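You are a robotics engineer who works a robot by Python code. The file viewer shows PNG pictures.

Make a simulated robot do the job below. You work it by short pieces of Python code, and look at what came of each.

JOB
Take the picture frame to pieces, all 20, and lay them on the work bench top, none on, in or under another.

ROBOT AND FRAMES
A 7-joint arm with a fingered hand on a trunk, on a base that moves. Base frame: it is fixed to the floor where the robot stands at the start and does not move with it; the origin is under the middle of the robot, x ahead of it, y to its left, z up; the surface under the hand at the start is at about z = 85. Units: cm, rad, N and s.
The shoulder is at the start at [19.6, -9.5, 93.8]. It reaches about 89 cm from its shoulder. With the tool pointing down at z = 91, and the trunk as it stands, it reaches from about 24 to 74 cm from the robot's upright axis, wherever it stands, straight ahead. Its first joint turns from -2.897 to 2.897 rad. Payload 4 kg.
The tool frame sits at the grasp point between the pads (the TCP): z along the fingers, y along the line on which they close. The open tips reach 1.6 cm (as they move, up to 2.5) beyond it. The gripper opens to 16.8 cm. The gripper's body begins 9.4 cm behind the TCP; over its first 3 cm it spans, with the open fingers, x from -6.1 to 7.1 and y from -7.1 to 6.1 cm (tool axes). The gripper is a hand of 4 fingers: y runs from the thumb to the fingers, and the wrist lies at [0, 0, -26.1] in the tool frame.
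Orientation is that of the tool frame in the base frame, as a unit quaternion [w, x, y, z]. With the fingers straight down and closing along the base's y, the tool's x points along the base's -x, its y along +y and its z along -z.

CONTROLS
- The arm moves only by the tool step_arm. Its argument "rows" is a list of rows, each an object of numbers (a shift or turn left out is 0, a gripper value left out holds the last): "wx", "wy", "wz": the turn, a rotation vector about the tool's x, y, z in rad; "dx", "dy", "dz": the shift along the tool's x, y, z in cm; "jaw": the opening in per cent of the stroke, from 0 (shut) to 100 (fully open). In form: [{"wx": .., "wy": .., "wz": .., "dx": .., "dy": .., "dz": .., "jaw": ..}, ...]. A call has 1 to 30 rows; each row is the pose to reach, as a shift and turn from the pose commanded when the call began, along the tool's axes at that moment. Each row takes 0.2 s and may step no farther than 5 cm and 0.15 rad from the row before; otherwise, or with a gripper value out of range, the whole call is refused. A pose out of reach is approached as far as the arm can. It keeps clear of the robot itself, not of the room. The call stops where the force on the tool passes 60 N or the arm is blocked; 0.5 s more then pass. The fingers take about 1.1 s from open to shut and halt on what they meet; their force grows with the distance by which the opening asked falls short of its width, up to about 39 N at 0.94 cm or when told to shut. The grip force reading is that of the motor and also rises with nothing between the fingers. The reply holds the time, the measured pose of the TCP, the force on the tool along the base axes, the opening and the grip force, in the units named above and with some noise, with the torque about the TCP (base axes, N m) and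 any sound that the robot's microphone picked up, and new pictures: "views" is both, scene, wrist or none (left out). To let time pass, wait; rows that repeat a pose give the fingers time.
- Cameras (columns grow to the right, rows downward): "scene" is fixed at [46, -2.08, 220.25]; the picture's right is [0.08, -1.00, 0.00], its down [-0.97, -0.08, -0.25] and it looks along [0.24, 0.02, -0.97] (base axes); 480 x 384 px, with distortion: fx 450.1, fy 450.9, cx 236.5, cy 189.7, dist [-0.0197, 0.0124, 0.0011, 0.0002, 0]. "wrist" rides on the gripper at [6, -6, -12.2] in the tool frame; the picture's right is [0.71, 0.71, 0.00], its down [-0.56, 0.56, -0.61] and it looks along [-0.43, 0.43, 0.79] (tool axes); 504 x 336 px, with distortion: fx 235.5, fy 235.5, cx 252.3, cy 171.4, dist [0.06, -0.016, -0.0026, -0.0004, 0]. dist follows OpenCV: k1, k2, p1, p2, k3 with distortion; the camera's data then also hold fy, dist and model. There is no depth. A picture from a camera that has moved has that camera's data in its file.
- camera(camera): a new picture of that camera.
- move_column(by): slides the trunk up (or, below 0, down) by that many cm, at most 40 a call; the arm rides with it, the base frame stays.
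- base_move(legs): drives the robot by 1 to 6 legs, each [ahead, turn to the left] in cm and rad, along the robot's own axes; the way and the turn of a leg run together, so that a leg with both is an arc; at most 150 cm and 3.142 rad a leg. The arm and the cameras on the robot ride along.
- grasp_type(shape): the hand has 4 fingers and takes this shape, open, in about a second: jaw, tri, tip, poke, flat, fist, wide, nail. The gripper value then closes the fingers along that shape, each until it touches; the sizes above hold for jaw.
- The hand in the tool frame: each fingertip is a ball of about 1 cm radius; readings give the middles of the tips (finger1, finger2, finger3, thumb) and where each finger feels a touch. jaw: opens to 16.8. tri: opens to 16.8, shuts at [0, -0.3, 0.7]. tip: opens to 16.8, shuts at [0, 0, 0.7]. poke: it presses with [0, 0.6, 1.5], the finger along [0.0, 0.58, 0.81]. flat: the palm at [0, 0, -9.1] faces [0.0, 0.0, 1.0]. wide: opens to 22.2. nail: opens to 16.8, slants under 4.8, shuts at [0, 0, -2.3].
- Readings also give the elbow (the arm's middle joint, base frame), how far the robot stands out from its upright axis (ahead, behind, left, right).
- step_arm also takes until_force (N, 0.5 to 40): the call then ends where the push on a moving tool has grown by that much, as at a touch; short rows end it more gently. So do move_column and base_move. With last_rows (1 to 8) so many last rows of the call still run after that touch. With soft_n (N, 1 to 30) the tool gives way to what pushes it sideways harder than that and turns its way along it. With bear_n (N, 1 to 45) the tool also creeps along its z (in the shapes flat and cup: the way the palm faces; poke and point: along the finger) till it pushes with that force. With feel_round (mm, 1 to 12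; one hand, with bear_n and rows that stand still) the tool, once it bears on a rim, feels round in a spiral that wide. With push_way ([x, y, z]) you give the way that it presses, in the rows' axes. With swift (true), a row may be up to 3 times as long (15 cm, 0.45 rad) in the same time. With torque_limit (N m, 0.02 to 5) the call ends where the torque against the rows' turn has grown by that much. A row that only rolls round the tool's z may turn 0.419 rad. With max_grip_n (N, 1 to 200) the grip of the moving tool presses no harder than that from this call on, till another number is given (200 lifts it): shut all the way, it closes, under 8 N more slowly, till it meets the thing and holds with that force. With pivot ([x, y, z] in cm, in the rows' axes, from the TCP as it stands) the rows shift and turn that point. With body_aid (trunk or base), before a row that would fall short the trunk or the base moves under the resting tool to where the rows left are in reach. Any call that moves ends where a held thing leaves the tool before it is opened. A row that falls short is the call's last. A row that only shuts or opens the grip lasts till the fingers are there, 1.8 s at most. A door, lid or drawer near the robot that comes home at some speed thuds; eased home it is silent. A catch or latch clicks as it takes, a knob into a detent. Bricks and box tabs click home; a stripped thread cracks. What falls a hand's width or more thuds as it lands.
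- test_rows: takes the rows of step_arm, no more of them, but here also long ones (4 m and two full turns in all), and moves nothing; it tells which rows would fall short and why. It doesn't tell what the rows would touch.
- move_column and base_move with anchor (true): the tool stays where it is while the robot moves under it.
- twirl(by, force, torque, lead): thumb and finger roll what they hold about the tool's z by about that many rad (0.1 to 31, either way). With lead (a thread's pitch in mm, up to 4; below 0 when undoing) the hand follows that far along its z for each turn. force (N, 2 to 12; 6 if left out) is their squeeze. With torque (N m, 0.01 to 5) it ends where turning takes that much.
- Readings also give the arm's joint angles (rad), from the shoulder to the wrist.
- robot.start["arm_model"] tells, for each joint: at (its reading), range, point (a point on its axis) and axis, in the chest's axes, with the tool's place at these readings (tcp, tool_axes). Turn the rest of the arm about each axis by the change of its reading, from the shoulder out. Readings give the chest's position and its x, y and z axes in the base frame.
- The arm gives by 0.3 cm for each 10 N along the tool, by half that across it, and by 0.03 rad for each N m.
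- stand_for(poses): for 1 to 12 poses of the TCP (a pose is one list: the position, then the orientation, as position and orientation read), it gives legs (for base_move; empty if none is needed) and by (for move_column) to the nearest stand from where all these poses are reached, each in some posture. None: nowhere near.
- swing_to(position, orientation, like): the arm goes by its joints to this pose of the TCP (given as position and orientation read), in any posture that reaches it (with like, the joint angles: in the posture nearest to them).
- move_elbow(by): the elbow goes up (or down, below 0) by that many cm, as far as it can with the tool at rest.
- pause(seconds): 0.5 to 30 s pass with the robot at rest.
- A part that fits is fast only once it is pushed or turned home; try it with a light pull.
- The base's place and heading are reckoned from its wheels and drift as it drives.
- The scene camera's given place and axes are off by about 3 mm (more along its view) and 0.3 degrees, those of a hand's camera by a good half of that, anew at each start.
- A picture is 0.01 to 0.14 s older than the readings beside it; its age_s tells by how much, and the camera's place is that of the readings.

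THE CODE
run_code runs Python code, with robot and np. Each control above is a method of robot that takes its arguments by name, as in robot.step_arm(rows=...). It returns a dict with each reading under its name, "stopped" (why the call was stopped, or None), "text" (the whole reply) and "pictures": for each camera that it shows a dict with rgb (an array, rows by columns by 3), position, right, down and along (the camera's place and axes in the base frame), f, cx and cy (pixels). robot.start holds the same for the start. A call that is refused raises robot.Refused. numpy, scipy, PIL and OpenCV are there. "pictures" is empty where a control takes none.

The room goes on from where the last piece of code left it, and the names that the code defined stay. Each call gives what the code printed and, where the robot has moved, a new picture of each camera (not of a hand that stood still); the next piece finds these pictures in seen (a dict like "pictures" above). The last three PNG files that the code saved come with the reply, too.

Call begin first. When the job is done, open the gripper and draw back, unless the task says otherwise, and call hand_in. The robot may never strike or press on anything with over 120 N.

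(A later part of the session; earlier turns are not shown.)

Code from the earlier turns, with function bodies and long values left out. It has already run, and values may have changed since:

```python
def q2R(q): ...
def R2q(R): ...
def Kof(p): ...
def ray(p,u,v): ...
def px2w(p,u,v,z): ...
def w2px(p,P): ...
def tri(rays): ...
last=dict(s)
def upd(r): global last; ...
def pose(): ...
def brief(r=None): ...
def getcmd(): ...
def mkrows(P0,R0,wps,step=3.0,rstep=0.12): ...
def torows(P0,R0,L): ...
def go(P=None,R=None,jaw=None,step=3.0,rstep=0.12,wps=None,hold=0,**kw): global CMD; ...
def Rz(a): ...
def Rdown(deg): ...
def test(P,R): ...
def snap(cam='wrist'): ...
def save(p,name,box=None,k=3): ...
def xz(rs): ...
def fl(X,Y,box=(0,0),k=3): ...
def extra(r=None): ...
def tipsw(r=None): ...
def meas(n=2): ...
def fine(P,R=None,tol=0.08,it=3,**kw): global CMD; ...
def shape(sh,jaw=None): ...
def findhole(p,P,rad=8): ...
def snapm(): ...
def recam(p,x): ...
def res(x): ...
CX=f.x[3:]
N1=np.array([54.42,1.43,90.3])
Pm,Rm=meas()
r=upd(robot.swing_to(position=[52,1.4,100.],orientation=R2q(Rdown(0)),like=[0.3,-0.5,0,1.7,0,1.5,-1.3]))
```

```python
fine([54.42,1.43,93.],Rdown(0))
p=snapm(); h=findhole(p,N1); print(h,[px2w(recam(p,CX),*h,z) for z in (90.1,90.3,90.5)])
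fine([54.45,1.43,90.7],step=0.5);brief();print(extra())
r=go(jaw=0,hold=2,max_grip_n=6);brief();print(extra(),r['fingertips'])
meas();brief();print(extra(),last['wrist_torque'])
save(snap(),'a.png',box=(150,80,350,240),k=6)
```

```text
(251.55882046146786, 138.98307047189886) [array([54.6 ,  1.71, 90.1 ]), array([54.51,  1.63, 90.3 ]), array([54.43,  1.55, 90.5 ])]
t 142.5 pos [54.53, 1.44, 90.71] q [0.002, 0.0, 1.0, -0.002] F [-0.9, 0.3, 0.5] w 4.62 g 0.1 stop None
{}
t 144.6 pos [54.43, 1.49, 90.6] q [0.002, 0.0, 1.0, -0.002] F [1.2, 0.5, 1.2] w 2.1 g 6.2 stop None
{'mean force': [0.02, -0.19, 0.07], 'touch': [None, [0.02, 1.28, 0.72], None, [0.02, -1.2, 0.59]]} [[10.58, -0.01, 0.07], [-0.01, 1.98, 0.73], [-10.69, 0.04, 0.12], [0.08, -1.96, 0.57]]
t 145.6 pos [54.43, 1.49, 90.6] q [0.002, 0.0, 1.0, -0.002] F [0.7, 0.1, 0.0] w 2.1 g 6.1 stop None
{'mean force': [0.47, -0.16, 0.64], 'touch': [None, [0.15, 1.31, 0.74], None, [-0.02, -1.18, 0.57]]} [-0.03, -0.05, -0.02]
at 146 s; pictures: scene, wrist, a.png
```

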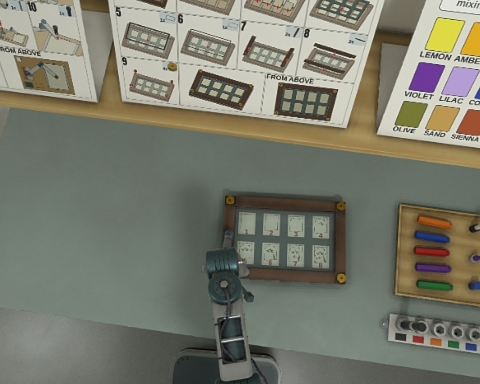

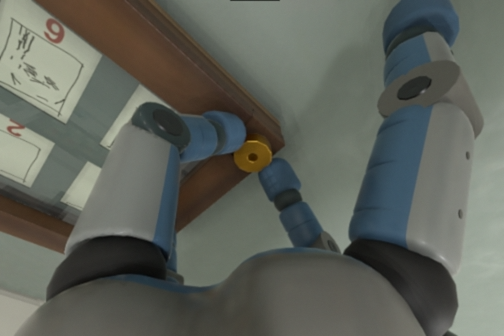

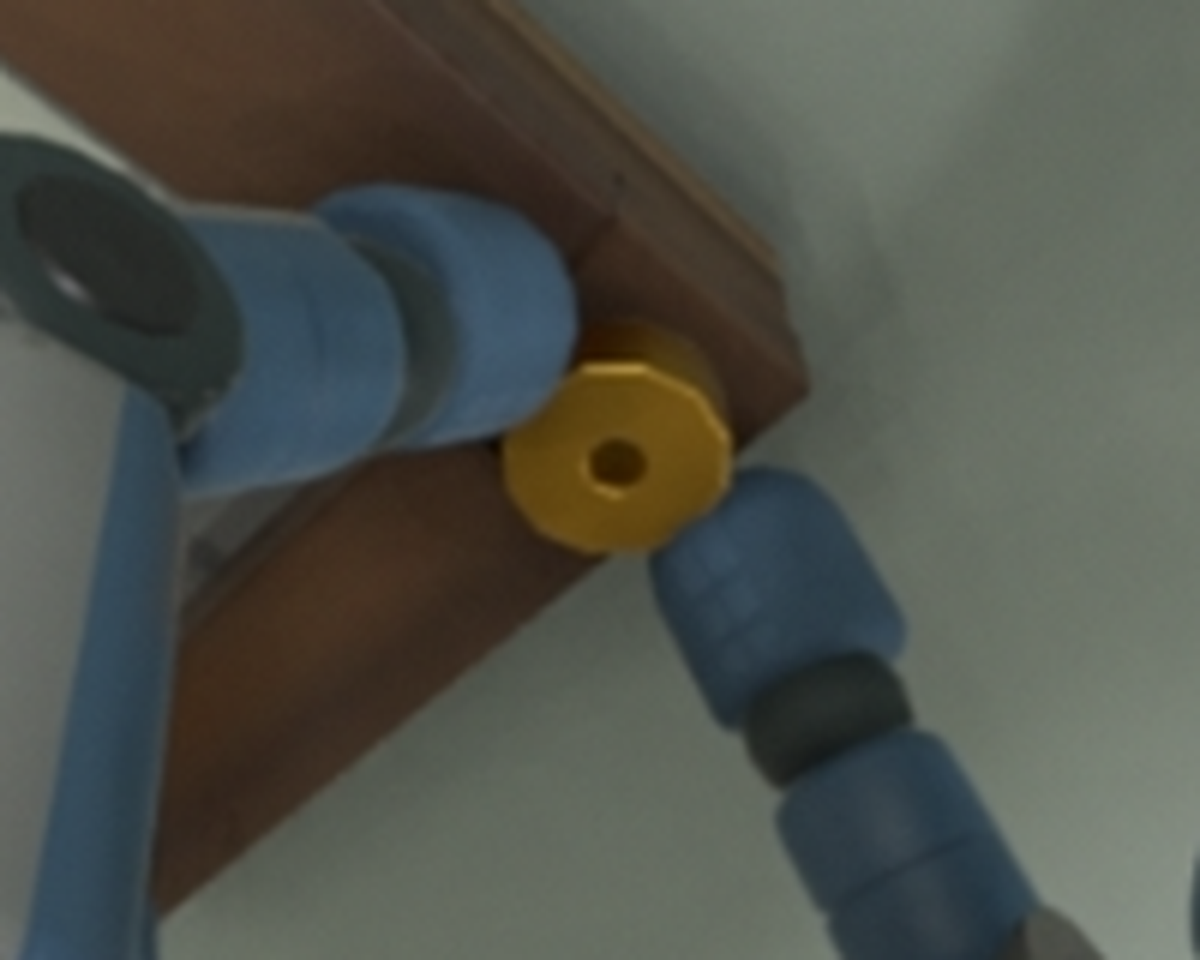

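```python
robot.step_arm(rows=[{}],max_grip_n=200) if False else None
r=upd(robot.twirl(by=-6.3,force=8,lead=-1.0)); CMD=None; print(r['text'])
p=snapm(); print(findhole(p,N1),p['P']); save(p,'a.png',box=(150,80,350,240),k=6)
```

```text
t: 176.8
position: [54.38, 1.47, 90.81]
orientation: [0.001, -0.013, 1.0, -0.001]
force: [-0.4, -1.2, -0.1]
mean force: [-0.1, -0.23, -0.28]
wrist_torque: [0.01, -0.02, 0.02]
gripper_width: 3.13
grasp_force: 0.3
shape: tip
fingertips: [[12.4, 0.02, -1.27], [0.05, 2.52, 0.68], [-12.42, -0.03, -1.21], [0.02, -2.49, 0.58]]
joint angles: [0.319, -0.518, 0.079, 1.911, 0.003, 1.152, -1.401]
elbow: [27.51, -4.15, 125.11]
trunk travel left (down, up): [-47.7, 11.3]
robot x, y, heading: [-0.05, -0.09, -0.001]
stands out: [68.1, 25.5, 26.7, 26.7]
chest position: [0.1, -0.07, 99.44]
chest axes: [[1.0, 0.0, 0.0], [0.0, 1.0, 0.0], [0.0, 0.0, 1.0]]
fingers rolled: -6.301
strokes: 3
(251.84342127515643, 157.3608743446643) [54.38  1.47 90.81]
at 178 s; pictures: scene, wrist, a.png
```

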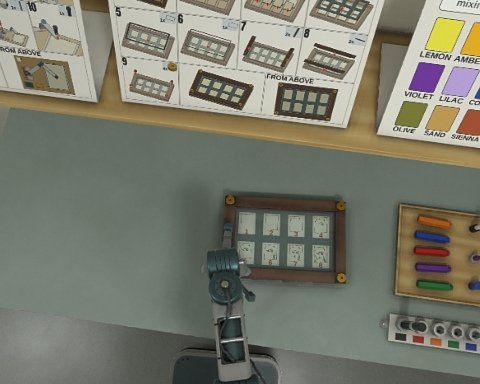

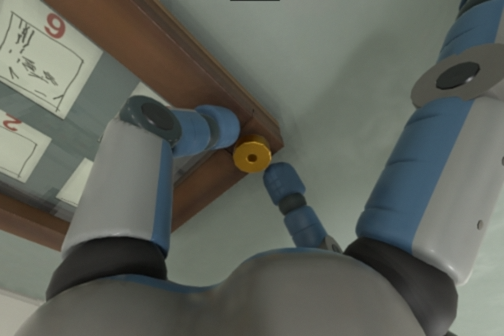

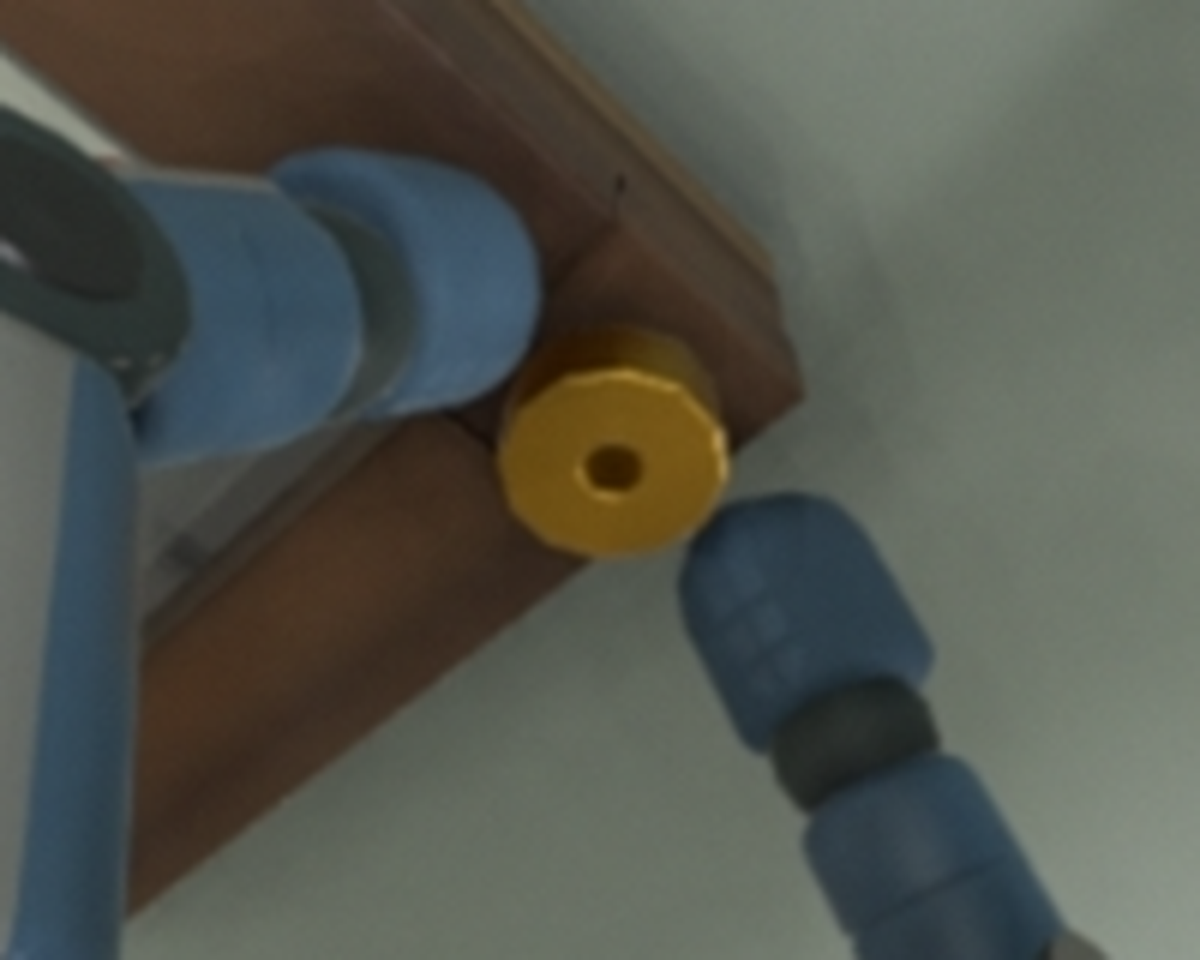

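```python
fine([54.45,1.47,90.65],Rdown(0))
r=go(jaw=0,hold=2,max_grip_n=15);brief();print(extra())
ims=[]
for yaw in (0,8,16,30,45):
    r=go(R=Rdown(yaw),rstep=0.07,hold=2,torque_limit=0.5) if yaw else last
    print(yaw,r['wrist_torque'],r['force'],r['gripper_width'],r['stopped'],extra())
    ims.append(snap()['rgb'][110:210,200:300])
    if r['stopped']: break
save(np.hstack(ims),'a.png',k=3.6)
```

```text
t 182.6 pos [54.46, 1.37, 90.63] q [-0.004, 0.0, 1.0, 0.002] F [0.1, -1.8, -0.4] w 2.08 g 14.8 stop None
{'mean force': [0.22, -0.78, 1.41], 'touch': [None, [-0.02, 1.26, 0.58], None, [-0.09, -1.15, 0.62]]}
0 [-0.03, 0.02, -0.05] [0.1, -1.8, -0.4] 2.08 None {'mean force': [0.22, -0.78, 1.41], 'touch': [None, [-0.02, 1.26, 0.58], None, [-0.09, -1.15, 0.62]]}
8 [-0.03, 0.0, -0.04] [0.0, -0.6, 0.0] 2.04 None {'mean force': [0.29, -2.65, 0.49], 'touch': [None, [0.05, 1.24, 0.58], None, [-0.01, -1.22, 0.65]]}
16 [-0.01, 0.06, 0.0] [-0.3, -1.3, 0.1] 2.04 None {'mean force': [0.29, -1.07, 0.23], 'touch': [None, [-0.03, 1.17, 0.55], None, [-0.01, -1.21, 0.67]]}
30 [-0.03, 0.01, -0.1] [-1.0, -2.5, 3.0] 2.04 None {'mean force': [0.03, -2.28, 2.34], 'touch': [None, [0.05, 1.29, 0.72], None, [-0.08, -1.39, 0.68]]}
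45 [0.01, 0.01, -0.07] [0.2, -1.4, 0.8] 1.97 None {'mean force': [0.42, -0.73, 0.58], 'touch': [None, [-0.03, 1.2, 0.45], None, [0.06, -1.22, 0.6]]}
at 187 s; pictures: scene, wrist, a.png
```

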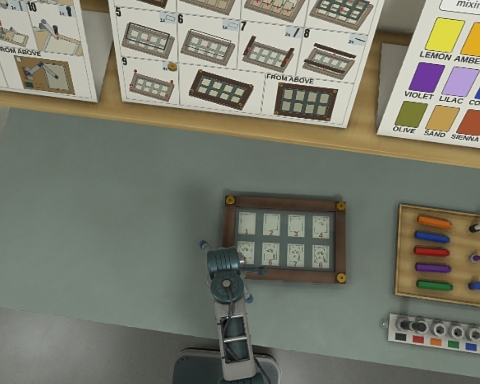

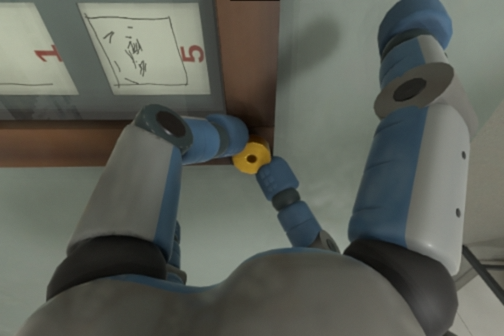

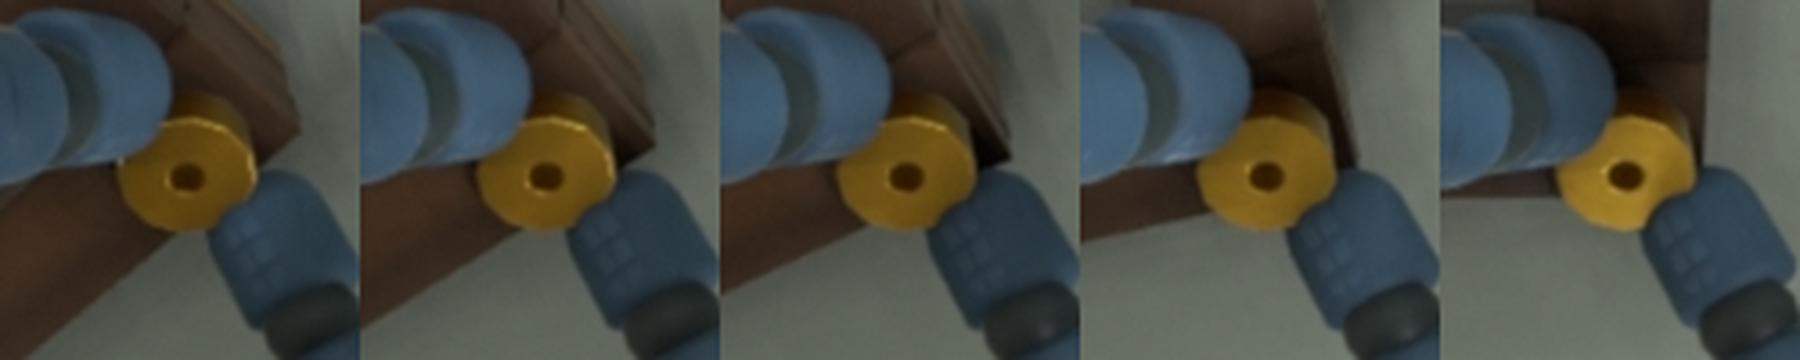

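```python
go(jaw=20,hold=1); fine([54.45,1.47,90.7],Rdown(0))
p0=snapm()
r=upd(robot.twirl(by=-12.6,force=10,lead=-1.0)); CMD=None; print(r['text'])
p=snapm(); print(findhole(p0,N1),p0['P'],findhole(p,N1),p['P']); save(np.hstack([p0['rgb'][100:200,200:310],p['rgb'][100:200,200:310]]),'a.png',k=7)
```

```text
t: 252.1
position: [54.39, 1.39, 90.97]
orientation: [-0.004, -0.025, 1.0, 0.005]
force: [0.3, 0.0, -0.3]
mean force: [0.01, 0.1, -0.35]
wrist_torque: [-0.02, -0.02, 0.0]
gripper_width: 3.1
grasp_force: 0.0
shape: tip
fingertips: [[12.39, -0.01, -1.3], [0.0, 2.44, 0.6], [-12.29, 0.01, -1.13], [-0.02, -2.45, 0.71]]
joint angles: [0.283, -0.452, 0.077, 1.908, -0.03, 1.164, -1.424]
elbow: [27.53, -3.69, 125.22]
trunk travel left (down, up): [-47.7, 11.3]
robot x, y, heading: [-0.05, -0.09, -0.001]
stands out: [68.1, 25.5, 26.7, 26.7]
chest position: [0.06, 0.07, 99.3]
chest axes: [[1.0, 0.0, 0.0], [0.0, 1.0, 0.0], [0.0, 0.0, 1.0]]
fingers rolled: -12.601
strokes: 5
(250.6251175601236, 156.5664382641408) [54.44  1.47 90.62] (251.34298717087373, 157.50896599161788) [54.39  1.39 90.97]
at 253 s; pictures: scene, wrist, a.png
```

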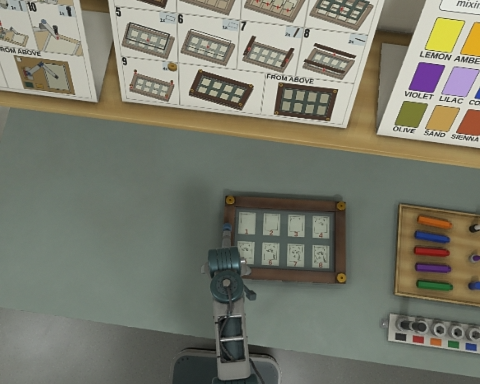

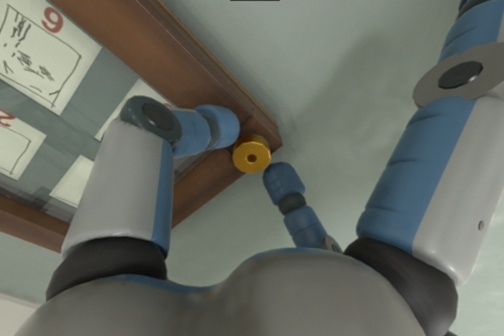

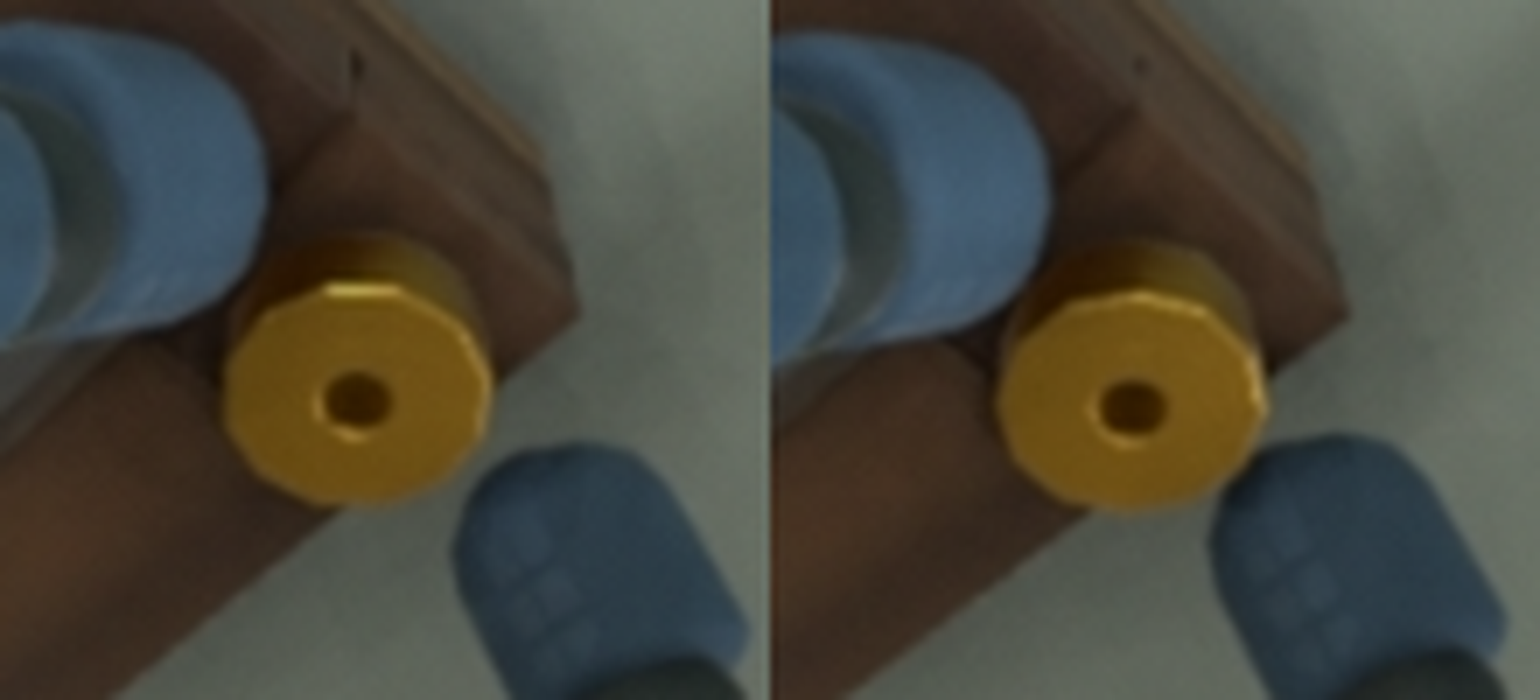

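```python
r=upd(robot.twirl(by=-19,force=10,lead=-1.0)); CMD=None; brief(); print(extra())
p=snapm(); print(findhole(p,N1+[0,0,.5]),p['P']); save(np.hstack([p0['rgb'][100:200,200:310],p['rgb'][100:200,200:310]]),'a.png',k=7)
```

```text
t 284.6 pos [54.66, 1.52, 91.42] q [-0.004, -0.665, 0.746, 0.003] F [-0.1, -0.1, -0.6] w 2.35 g 9.5 stop it has come off its thread and is still held
{'touch': [None, [0.03, 1.2, 0.61], None, [0.06, -1.16, 0.58]], 'fingers rolled': -7.679, 'strokes': 3}
(252.32474167623423, 158.2954649827784) [54.66  1.51 91.42]
at 286 s; pictures: scene, wrist, a.png
```

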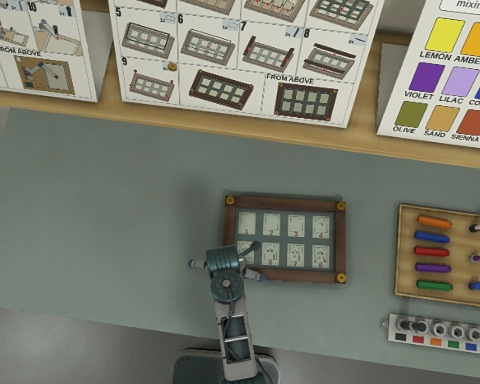

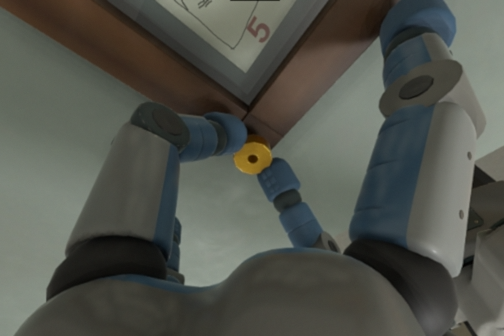

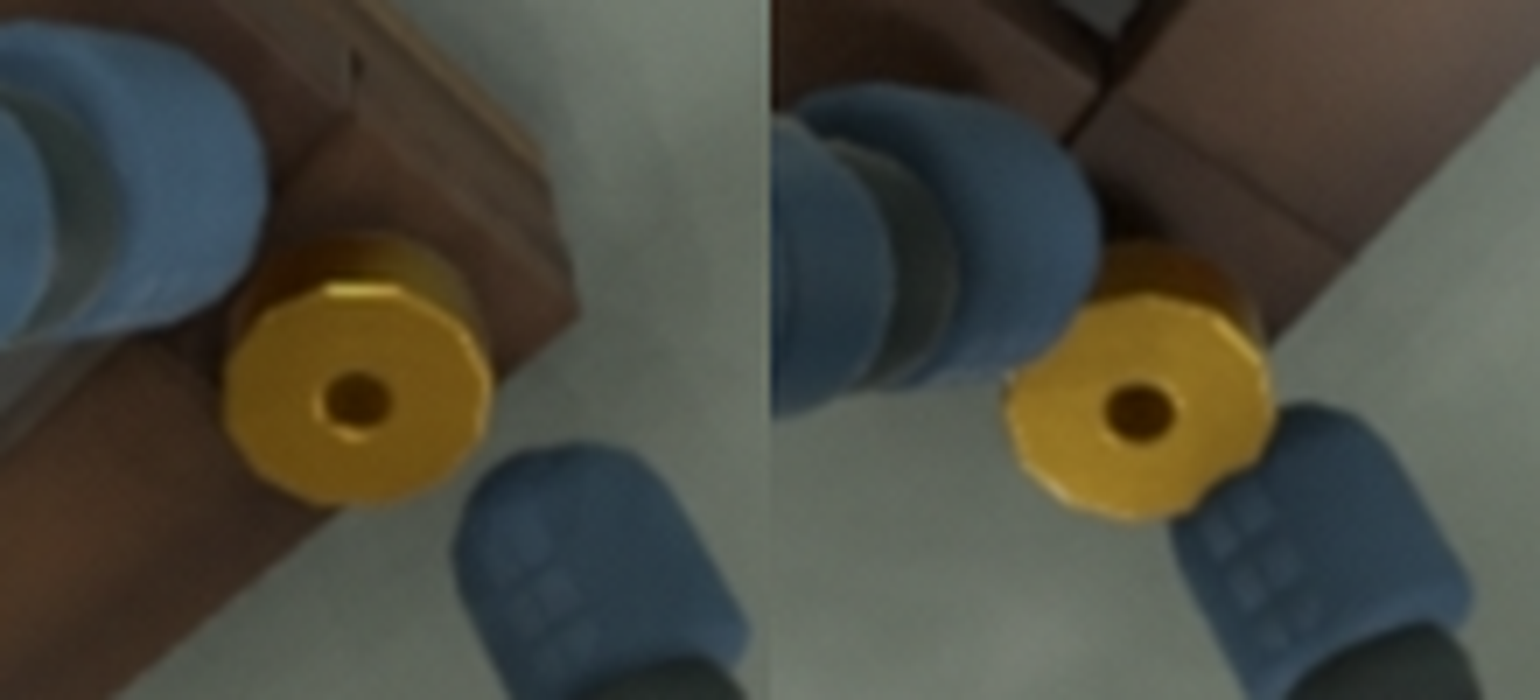

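```python
P,R=pose()
r=go(P+[0,0,2],step=0.3,until_force=4);brief()
r=go(P+[0,0,4],step=1);brief()
go([50,6,96],Rdown(0));brief();print(extra())
p=snapm(); save(p,'a.png',box=(100,40,340,240),k=5)
```

```text
t 287.3 pos [54.58, 1.5, 93.5] q [-0.004, -0.665, 0.746, 0.003] F [0.4, -0.3, -0.2] w 2.32 g 14.7 stop None
t 288.1 pos [54.59, 1.26, 95.37] q [-0.004, -0.665, 0.746, 0.003] F [-0.3, 0.2, -1.0] w 2.32 g 15.1 stop None
t 291.1 pos [49.9, 5.92, 96.03] q [0.001, 0.002, 1.0, 0.003] F [-1.3, 0.1, -0.4] w 2.32 g 15.3 stop None
{'touch': [None, [0.01, 1.14, 0.54], None, [-0.02, -1.27, 0.57]]}
at 292 s; pictures: scene, wrist, a.png
```

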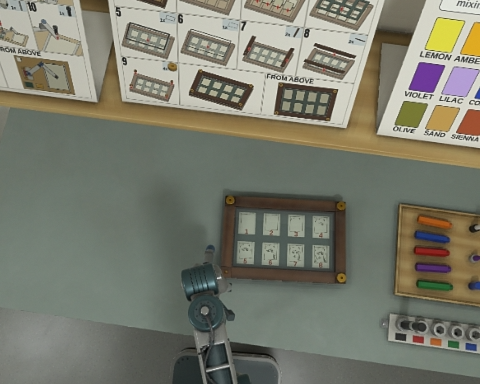

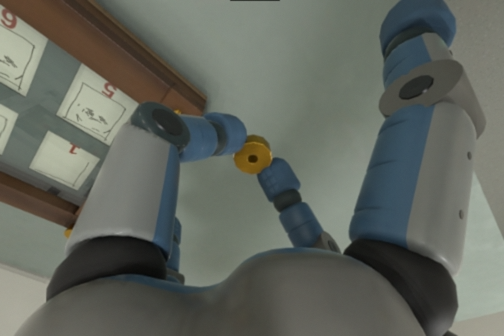

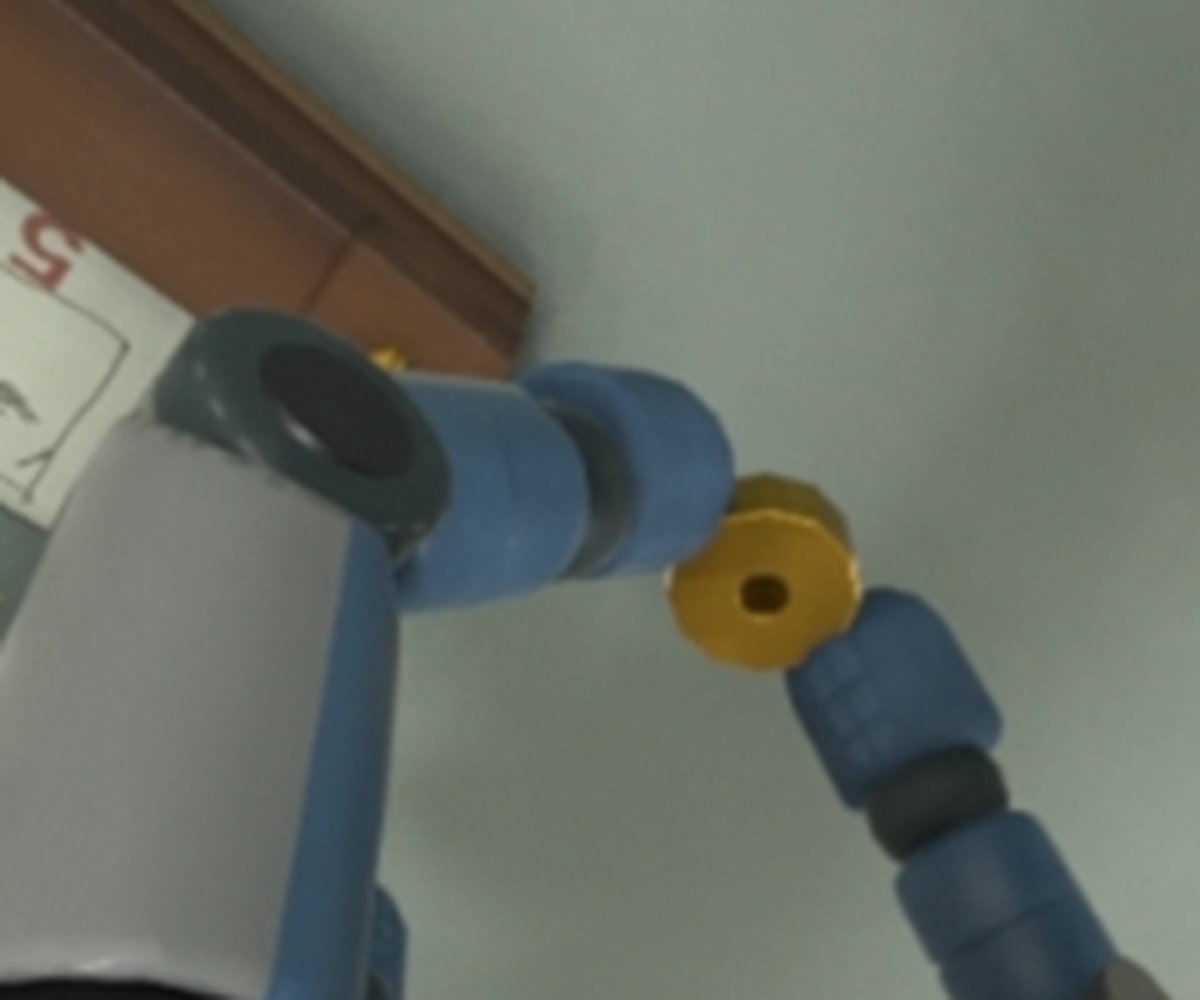

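```python
go([45,20,102],Rdown(-20))
print(test(np.array([20,36,102.]),Rdown(-70)))
go([32,32,102],Rdown(-50)); go([20,36,102],Rdown(-70));brief();print(last['joint angles'],last['stands out'])
p=snapm(); save(p['rgb'][::-1,::-1],'a.png',k=3)
```

```text
every row is in reach
fingertips at the last pose, as now bent (base frame): [[16.5, 45.1, 101.6], [21.6, 36.6, 101.4], [23.2, 26.7, 101.5], [18.0, 35.3, 101.5]]
t 297.1 pos [19.94, 36.05, 101.93] q [0.001, 0.574, 0.819, 0.001] F [-0.3, -0.2, 0.2] w 2.32 g 14.8 stop None
[-0.955, -0.454, -0.36, 1.957, 0.086, 1.543, 0.976] [26.9, 25.5, 46.7, 26.7]
at 298 s; pictures: scene, wrist, a.png
```

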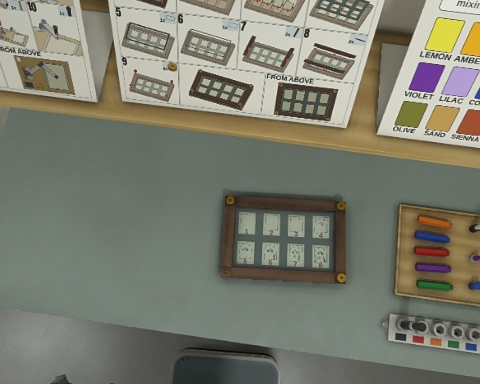

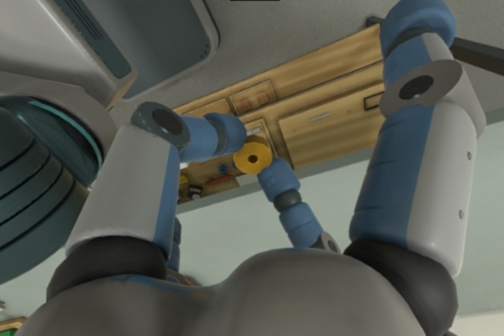

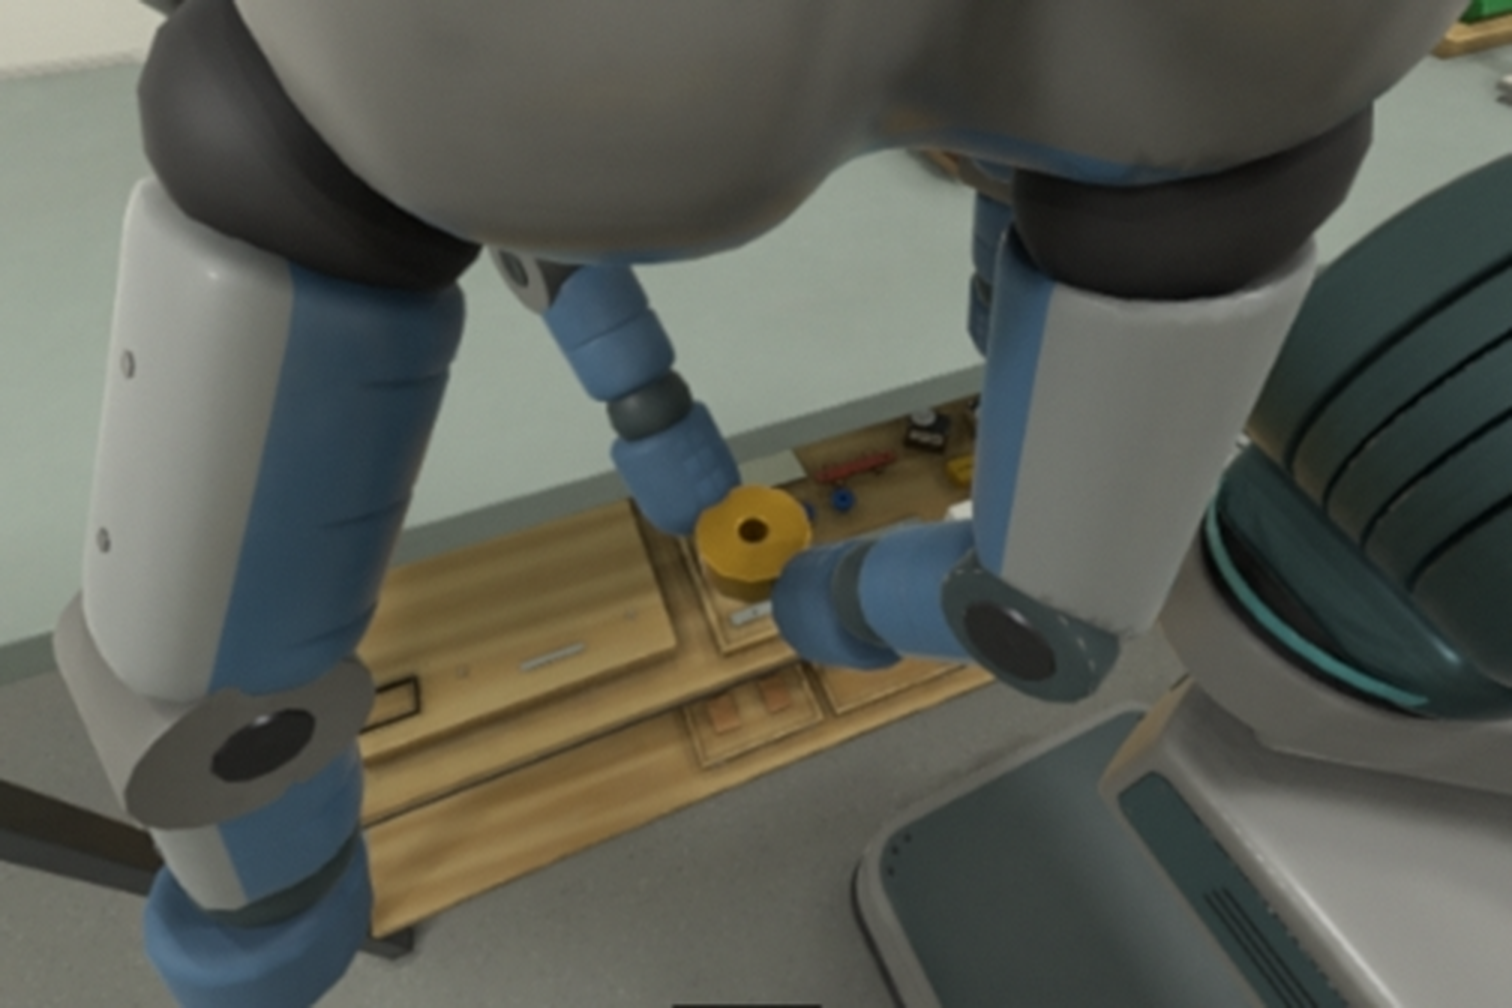

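```python
print('foot',px2w(p,*fl(410,955),0),px2w(p,*fl(412,928),0))
for z in (10,15,20,25): print(z,px2w(p,*fl(380,933),z),px2w(p,*fl(985,685),z))
for z in (30,40,50): print(z,px2w(p,*fl(370,826),z),px2w(p,*fl(790,658),z))
print('edge',px2w(p,*fl(10,655),85),px2w(p,*fl(960,372),85),px2w(p,*fl(400,540),85))
print('base',[px2w(p,*fl(1000,760),z) for z in (15,20,25,30)])
sc1=snap('scene'); save(sc1,'a.png',k=3)
```

```text
foot [42.16 76.67  0.  ] [45.17 76.03  0.  ]
10 [43.47 76.41 10.  ] [ 37.43 -10.55  10.  ]
15 [41.97 74.64 15.  ] [36.22 -8.15 15.  ]
20 [40.47 72.87 20.  ] [35.01 -5.75 20.  ]
25 [38.97 71.09 25.  ] [33.8  -3.35 25.  ]
30 [48.17 69.21 30.  ] [45.79 19.24 30.  ]
40 [43.9  65.67 40.  ] [41.8  21.65 40.  ]
50 [39.62 62.14 50.  ] [37.81 24.06 50.  ]
edge [38.59 62.68 85.  ] [35.94 14.98 85.  ] [37.65 47.03 85.  ]
base [array([26.79, -3.53, 15.  ]), array([26.05, -1.36, 20.  ]), array([25.32,  0.81, 25.  ]), array([24.58,  2.98, 30.  ])]
at 298 s; pictures: a.png
```

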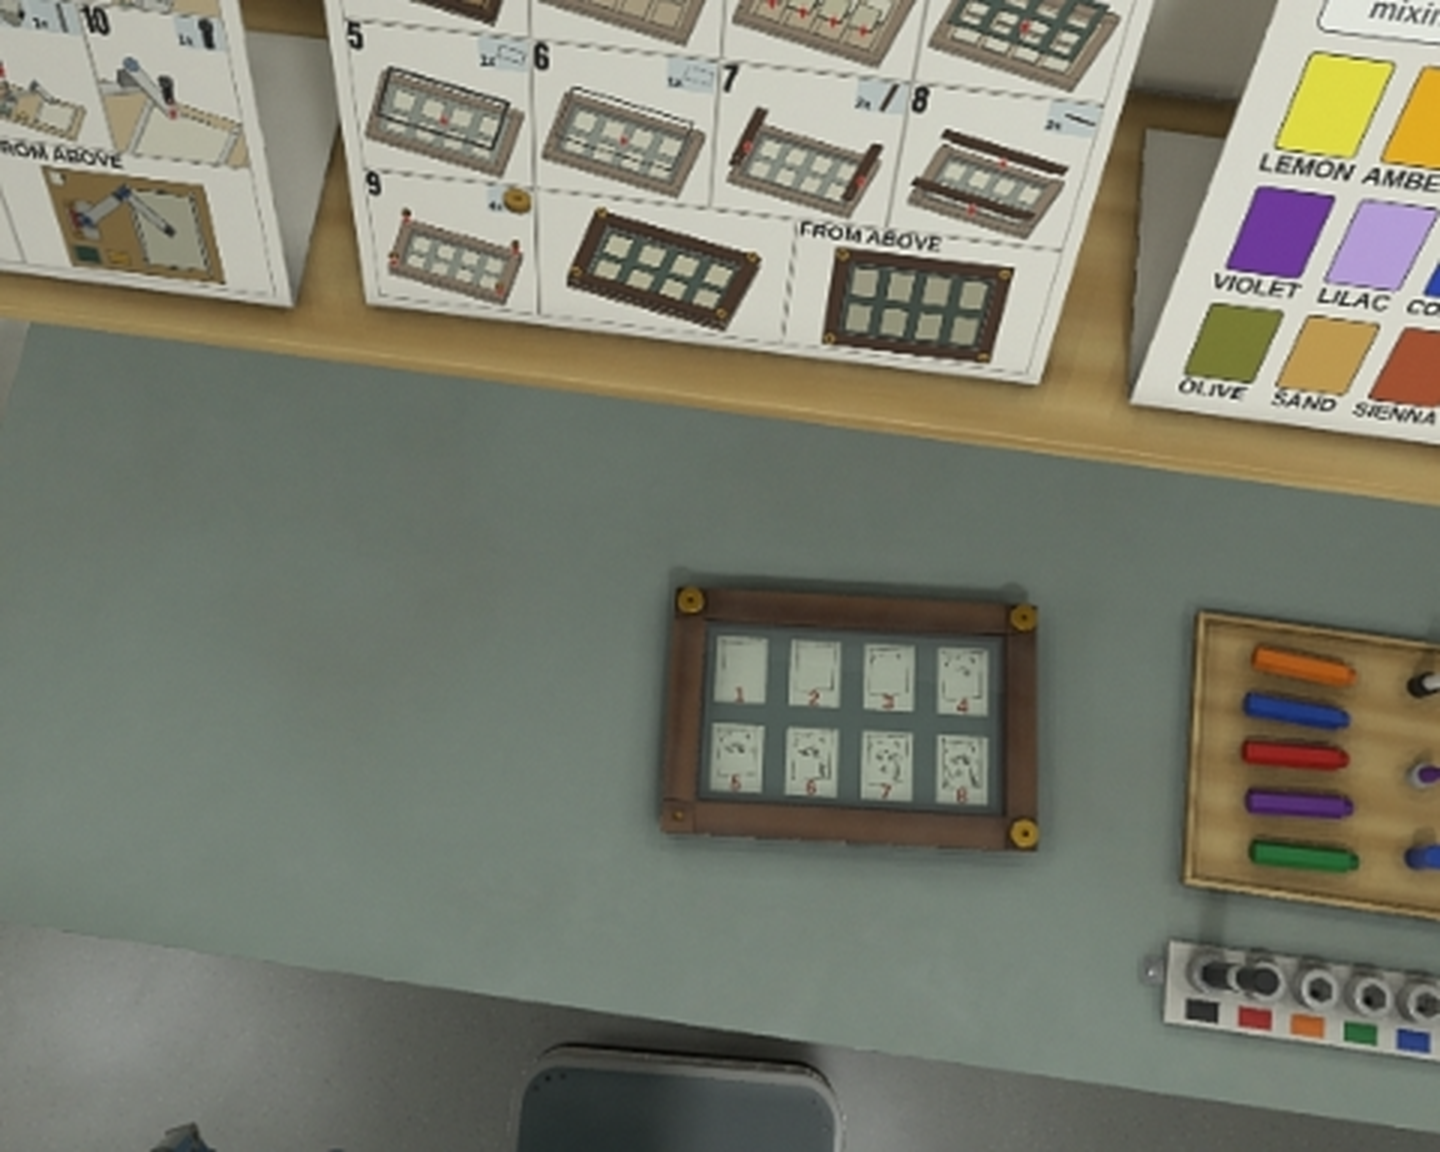

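```python
go(wps=[([34,30,102],Rdown(-50)),([48,5,102],Rdown(-15)),([53,-39.5,98],Rdown(-15))]);brief();print(last['joint angles'])
p=snapm(); save(p,'a.png',k=2)
```

```text
t 305.3 pos [52.51, -39.38, 97.61] q [0.0, 0.131, 0.991, 0.002] F [0.6, 0.4, 0.0] w 2.31 g 15.1 stop None
[0.782, -0.093, 0.504, 1.082, -0.082, 1.555, -1.913]
at 306 s; pictures: scene, wrist, a.png
```

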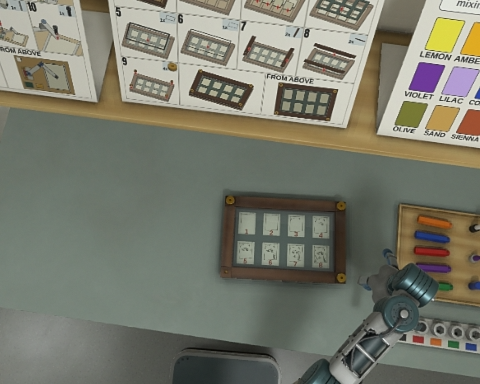

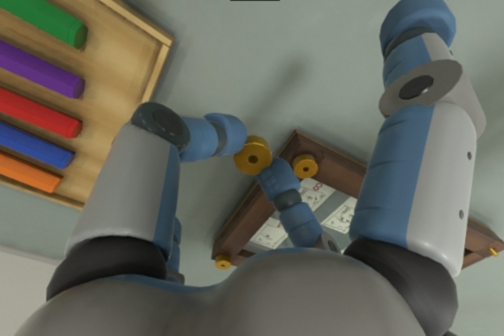

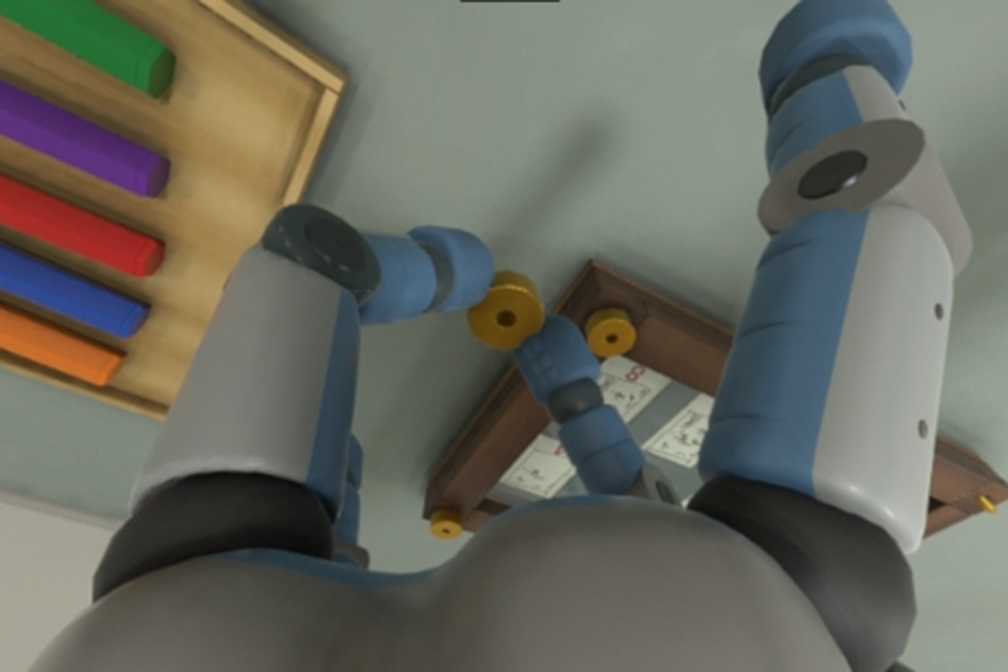

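```python
def touchdown(z,f=2.0,step=0.25):
    P,R=getcmd()
    r=go([P[0],P[1],z],R,step=step,until_force=f)
    return r
def putnut(x,y,yaw):
    fine([x,y,89.5],Rdown(yaw),it=1)
    r=touchdown(86.5); brief(); print(extra().get('touch'))
    go(jaw=21,hold=2)
    P,R=pose(); go(P+[0,0,2],step=1); go(P+[0,0,10]); brief()
go([55,-41,93],Rdown(-15))
putnut(55,-41,-15)
```

```text
t 312.2 pos [55.06, -41.13, 86.8] q [0.0, 0.131, 0.991, 0.002] F [-0.4, -1.1, -0.2] w 2.31 g 15.4 stop None
[None, [0.0, 1.27, 0.64], None, [-0.02, -1.23, 0.46]]
t 316.0 pos [54.99, -41.4, 97.13] q [0.001, 0.131, 0.991, 0.002] F [0.4, 0.3, -0.1] w 3.68 g 0.0 stop None
at 316 s; pictures: scene, wrist
```

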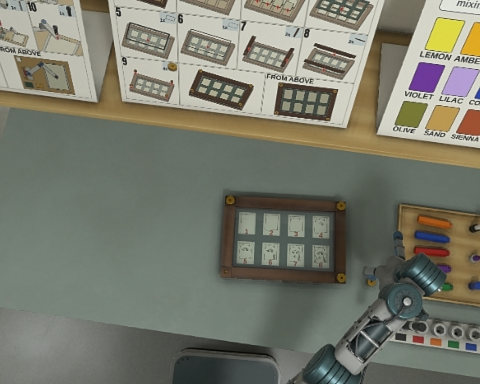

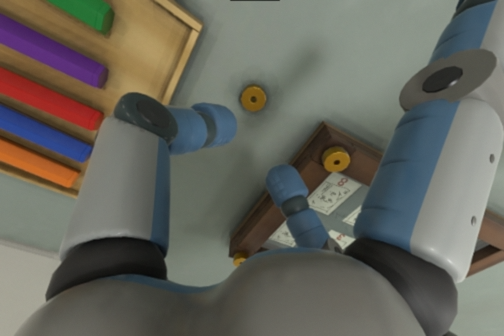

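```python
go([56,-30,98],Rdown(0))
go([58.5,-15,95],Rdown(1.5),jaw=60,hold=1)
fine([58.5,-15,90.5],it=1)
r=touchdown(88.3,f=1.5,step=0.25);brief();print(extra(),tipsw())
meas();print(extra(),tipsw())
```

```text
STOPPED: stopped in row 8: the force on the tool changed by as much as was asked; the commanded pose now lies on the row's line, as far along as the tool got
t 323.5 pos [58.4, -15.09, 89.02] q [-0.002, -0.015, 1.0, 0.0] F [0.5, -0.2, 1.0] w 9.98 g 0.1 stop stopped in row 8: the force on the tool changed by as much as was asked; the commanded pose now lies on the row's line, as far along as the tool got
{'touch': [None, [-0.4, 6.41, 1.7], None, None], 'stopped in row 8': "the force on the tool changed by as much as was asked; the commanded pose now lies on the row's line, as far along as the tool got"} [[ 46.02 -15.49  90.29]
 [ 58.21  -9.23  88.45]
 [ 70.81 -14.7   90.26]
 [ 58.57 -21.07  88.31]]
{'mean force': [0.18, -0.54, 1.7], 'touch': [None, [-0.19, 6.36, 1.7], None, None]} [[ 46.01 -15.45  90.35]
 [ 58.21  -9.13  88.41]
 [ 70.8  -14.76  90.28]
 [ 58.53 -21.08  88.34]]
at 325 s; pictures: scene, wrist
```

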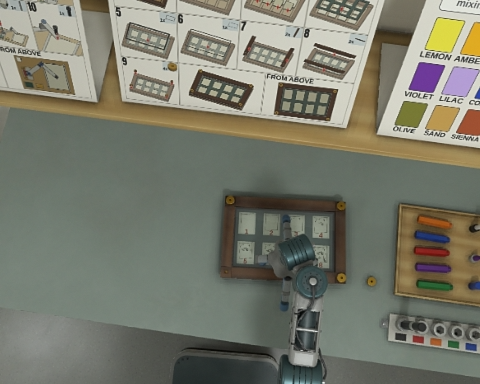

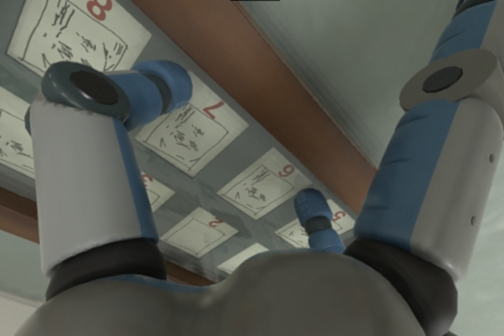

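```python
CMD=None
fine([58.4,-15,89.25],Rdown(1.5),it=1)
r=go([55.5,-15.1,89.25],step=0.3,until_force=12,hold=2);brief();print(extra())
```

```text
t 328.8 pos [55.73, -14.89, 89.18] q [0.005, -0.013, 1.0, 0.0] F [5.6, -1.2, 1.2] w 10.01 g 0.1 stop None
{'mean force': [8.4, -0.18, 0.18], 'touch': [None, [0.61, 6.34, 0.78], None, [0.62, -6.28, 0.75]]}
at 329 s; pictures: scene, wrist
```

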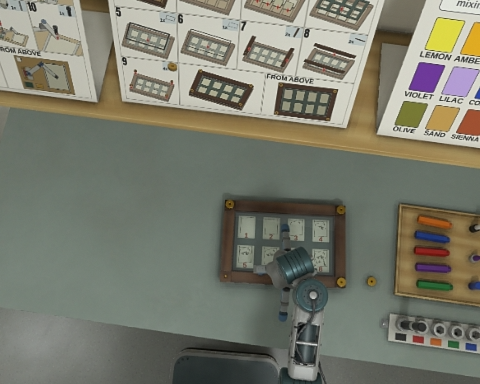

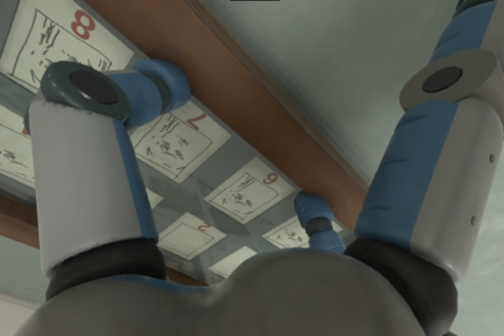

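```python
r=go([48.3,-15.1,89.25],step=0.5,hold=2);brief();print(extra())
go([49.5,-15.1,89.3],step=0.5); go([49.5,-15.1,94]);
go([56.5,-3,94],Rdown(-88.5),jaw=50,hold=1)
p=snapm(); sc1=snap('scene'); save(sc1,'a.png',box=(190,190,400,330),k=6)
```

```text
t 333.4 pos [48.65, -14.93, 89.31] q [0.006, -0.015, 1.0, 0.002] F [11.8, -0.4, 1.8] w 10.13 g 0.1 stop None
{'mean force': [10.78, 0.14, 1.68], 'touch': [None, [0.48, 6.57, 0.95], None, [0.52, -6.65, 0.97]]}
at 340 s; pictures: scene, wrist, a.png
```

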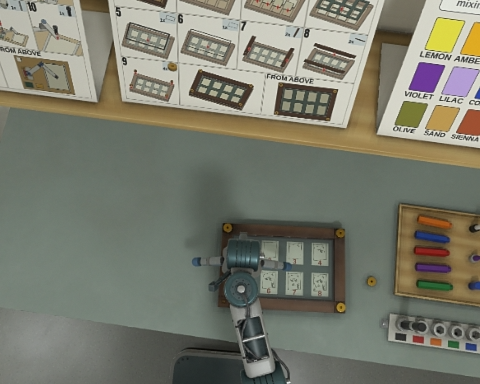

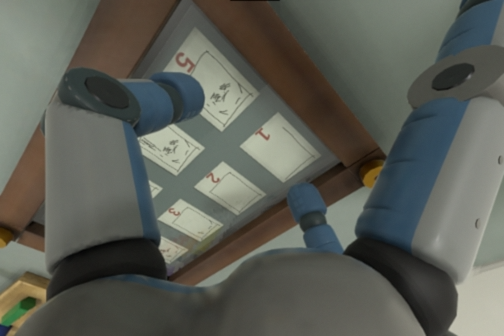

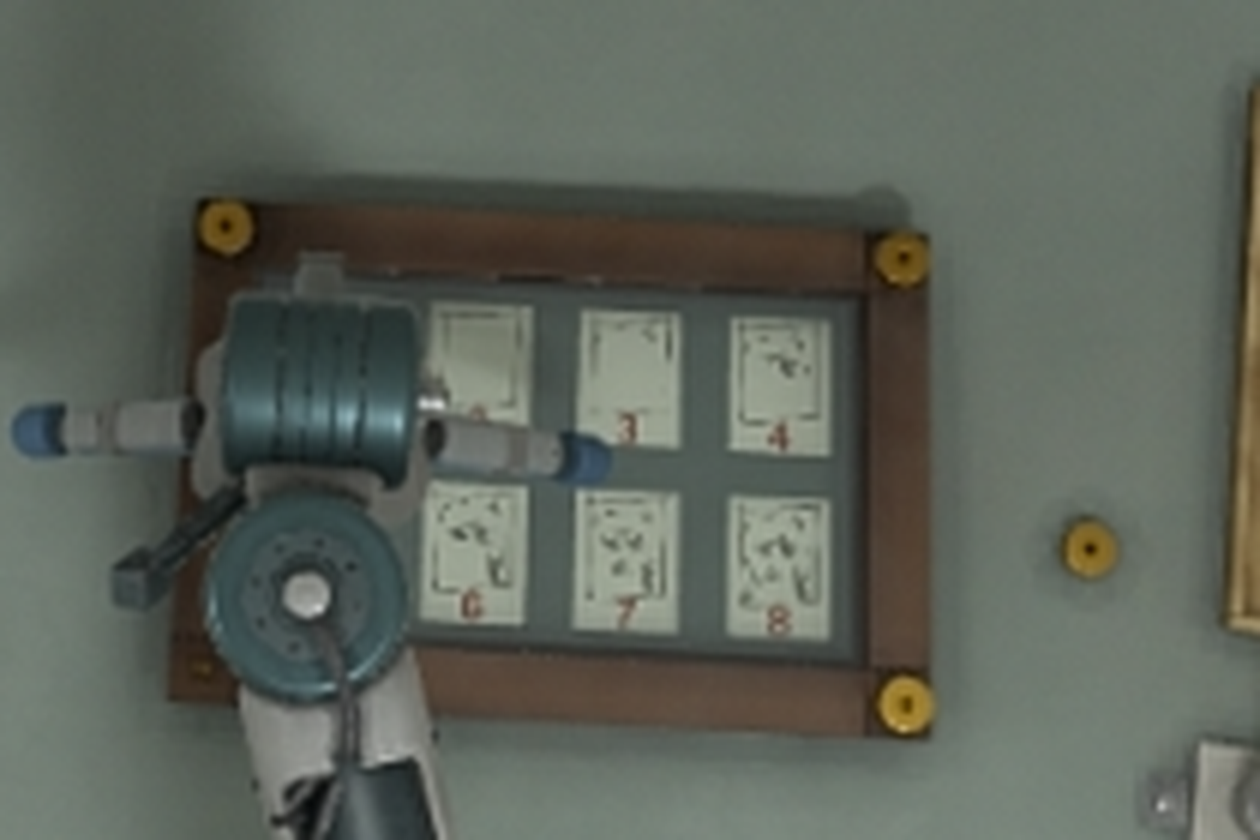

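```python
def scpx(X,Y,box,k): return box[0]+X/k-0.5,box[1]+Y/k-0.5
for X,Y in [(226,226),(902,258),(905,704),(202,668)]: print(px2w(sc1,*scpx(X,Y,(190,190),6),90.2))
fine([57,-2.2,90.5],it=1); fine([57,-2.2,89.3],it=1,step=0.5);print(extra())
r=go([56.8,13,89.3],step=0.5,hold=2);brief();print(extra())
go([56.8,11.8,89.4],step=0.5); go([56.8,11.8,96]); go([45,30,100],Rdown(-45),jaw=27)
sc1=snap('scene'); save(sc1,'a.png',box=(150,190,400,330),k=6)
```

```text
[67.43  2.33 90.2 ]
[ 68.43 -30.52  90.2 ]
[ 47.47 -31.13  90.2 ]
[46.56  1.72 90.2 ]
{}
t 352.4 pos [56.83, 12.41, 89.34] q [-0.001, 0.701, 0.713, 0.0] F [-0.4, -10.1, 1.2] w 8.33 g 0.0 stop None
{'mean force': [-0.22, -9.67, 1.58], 'touch': [None, [0.55, 5.39, 0.79], None, [0.61, -5.56, 0.97]]}
at 357 s; pictures: scene, wrist, a.png
```

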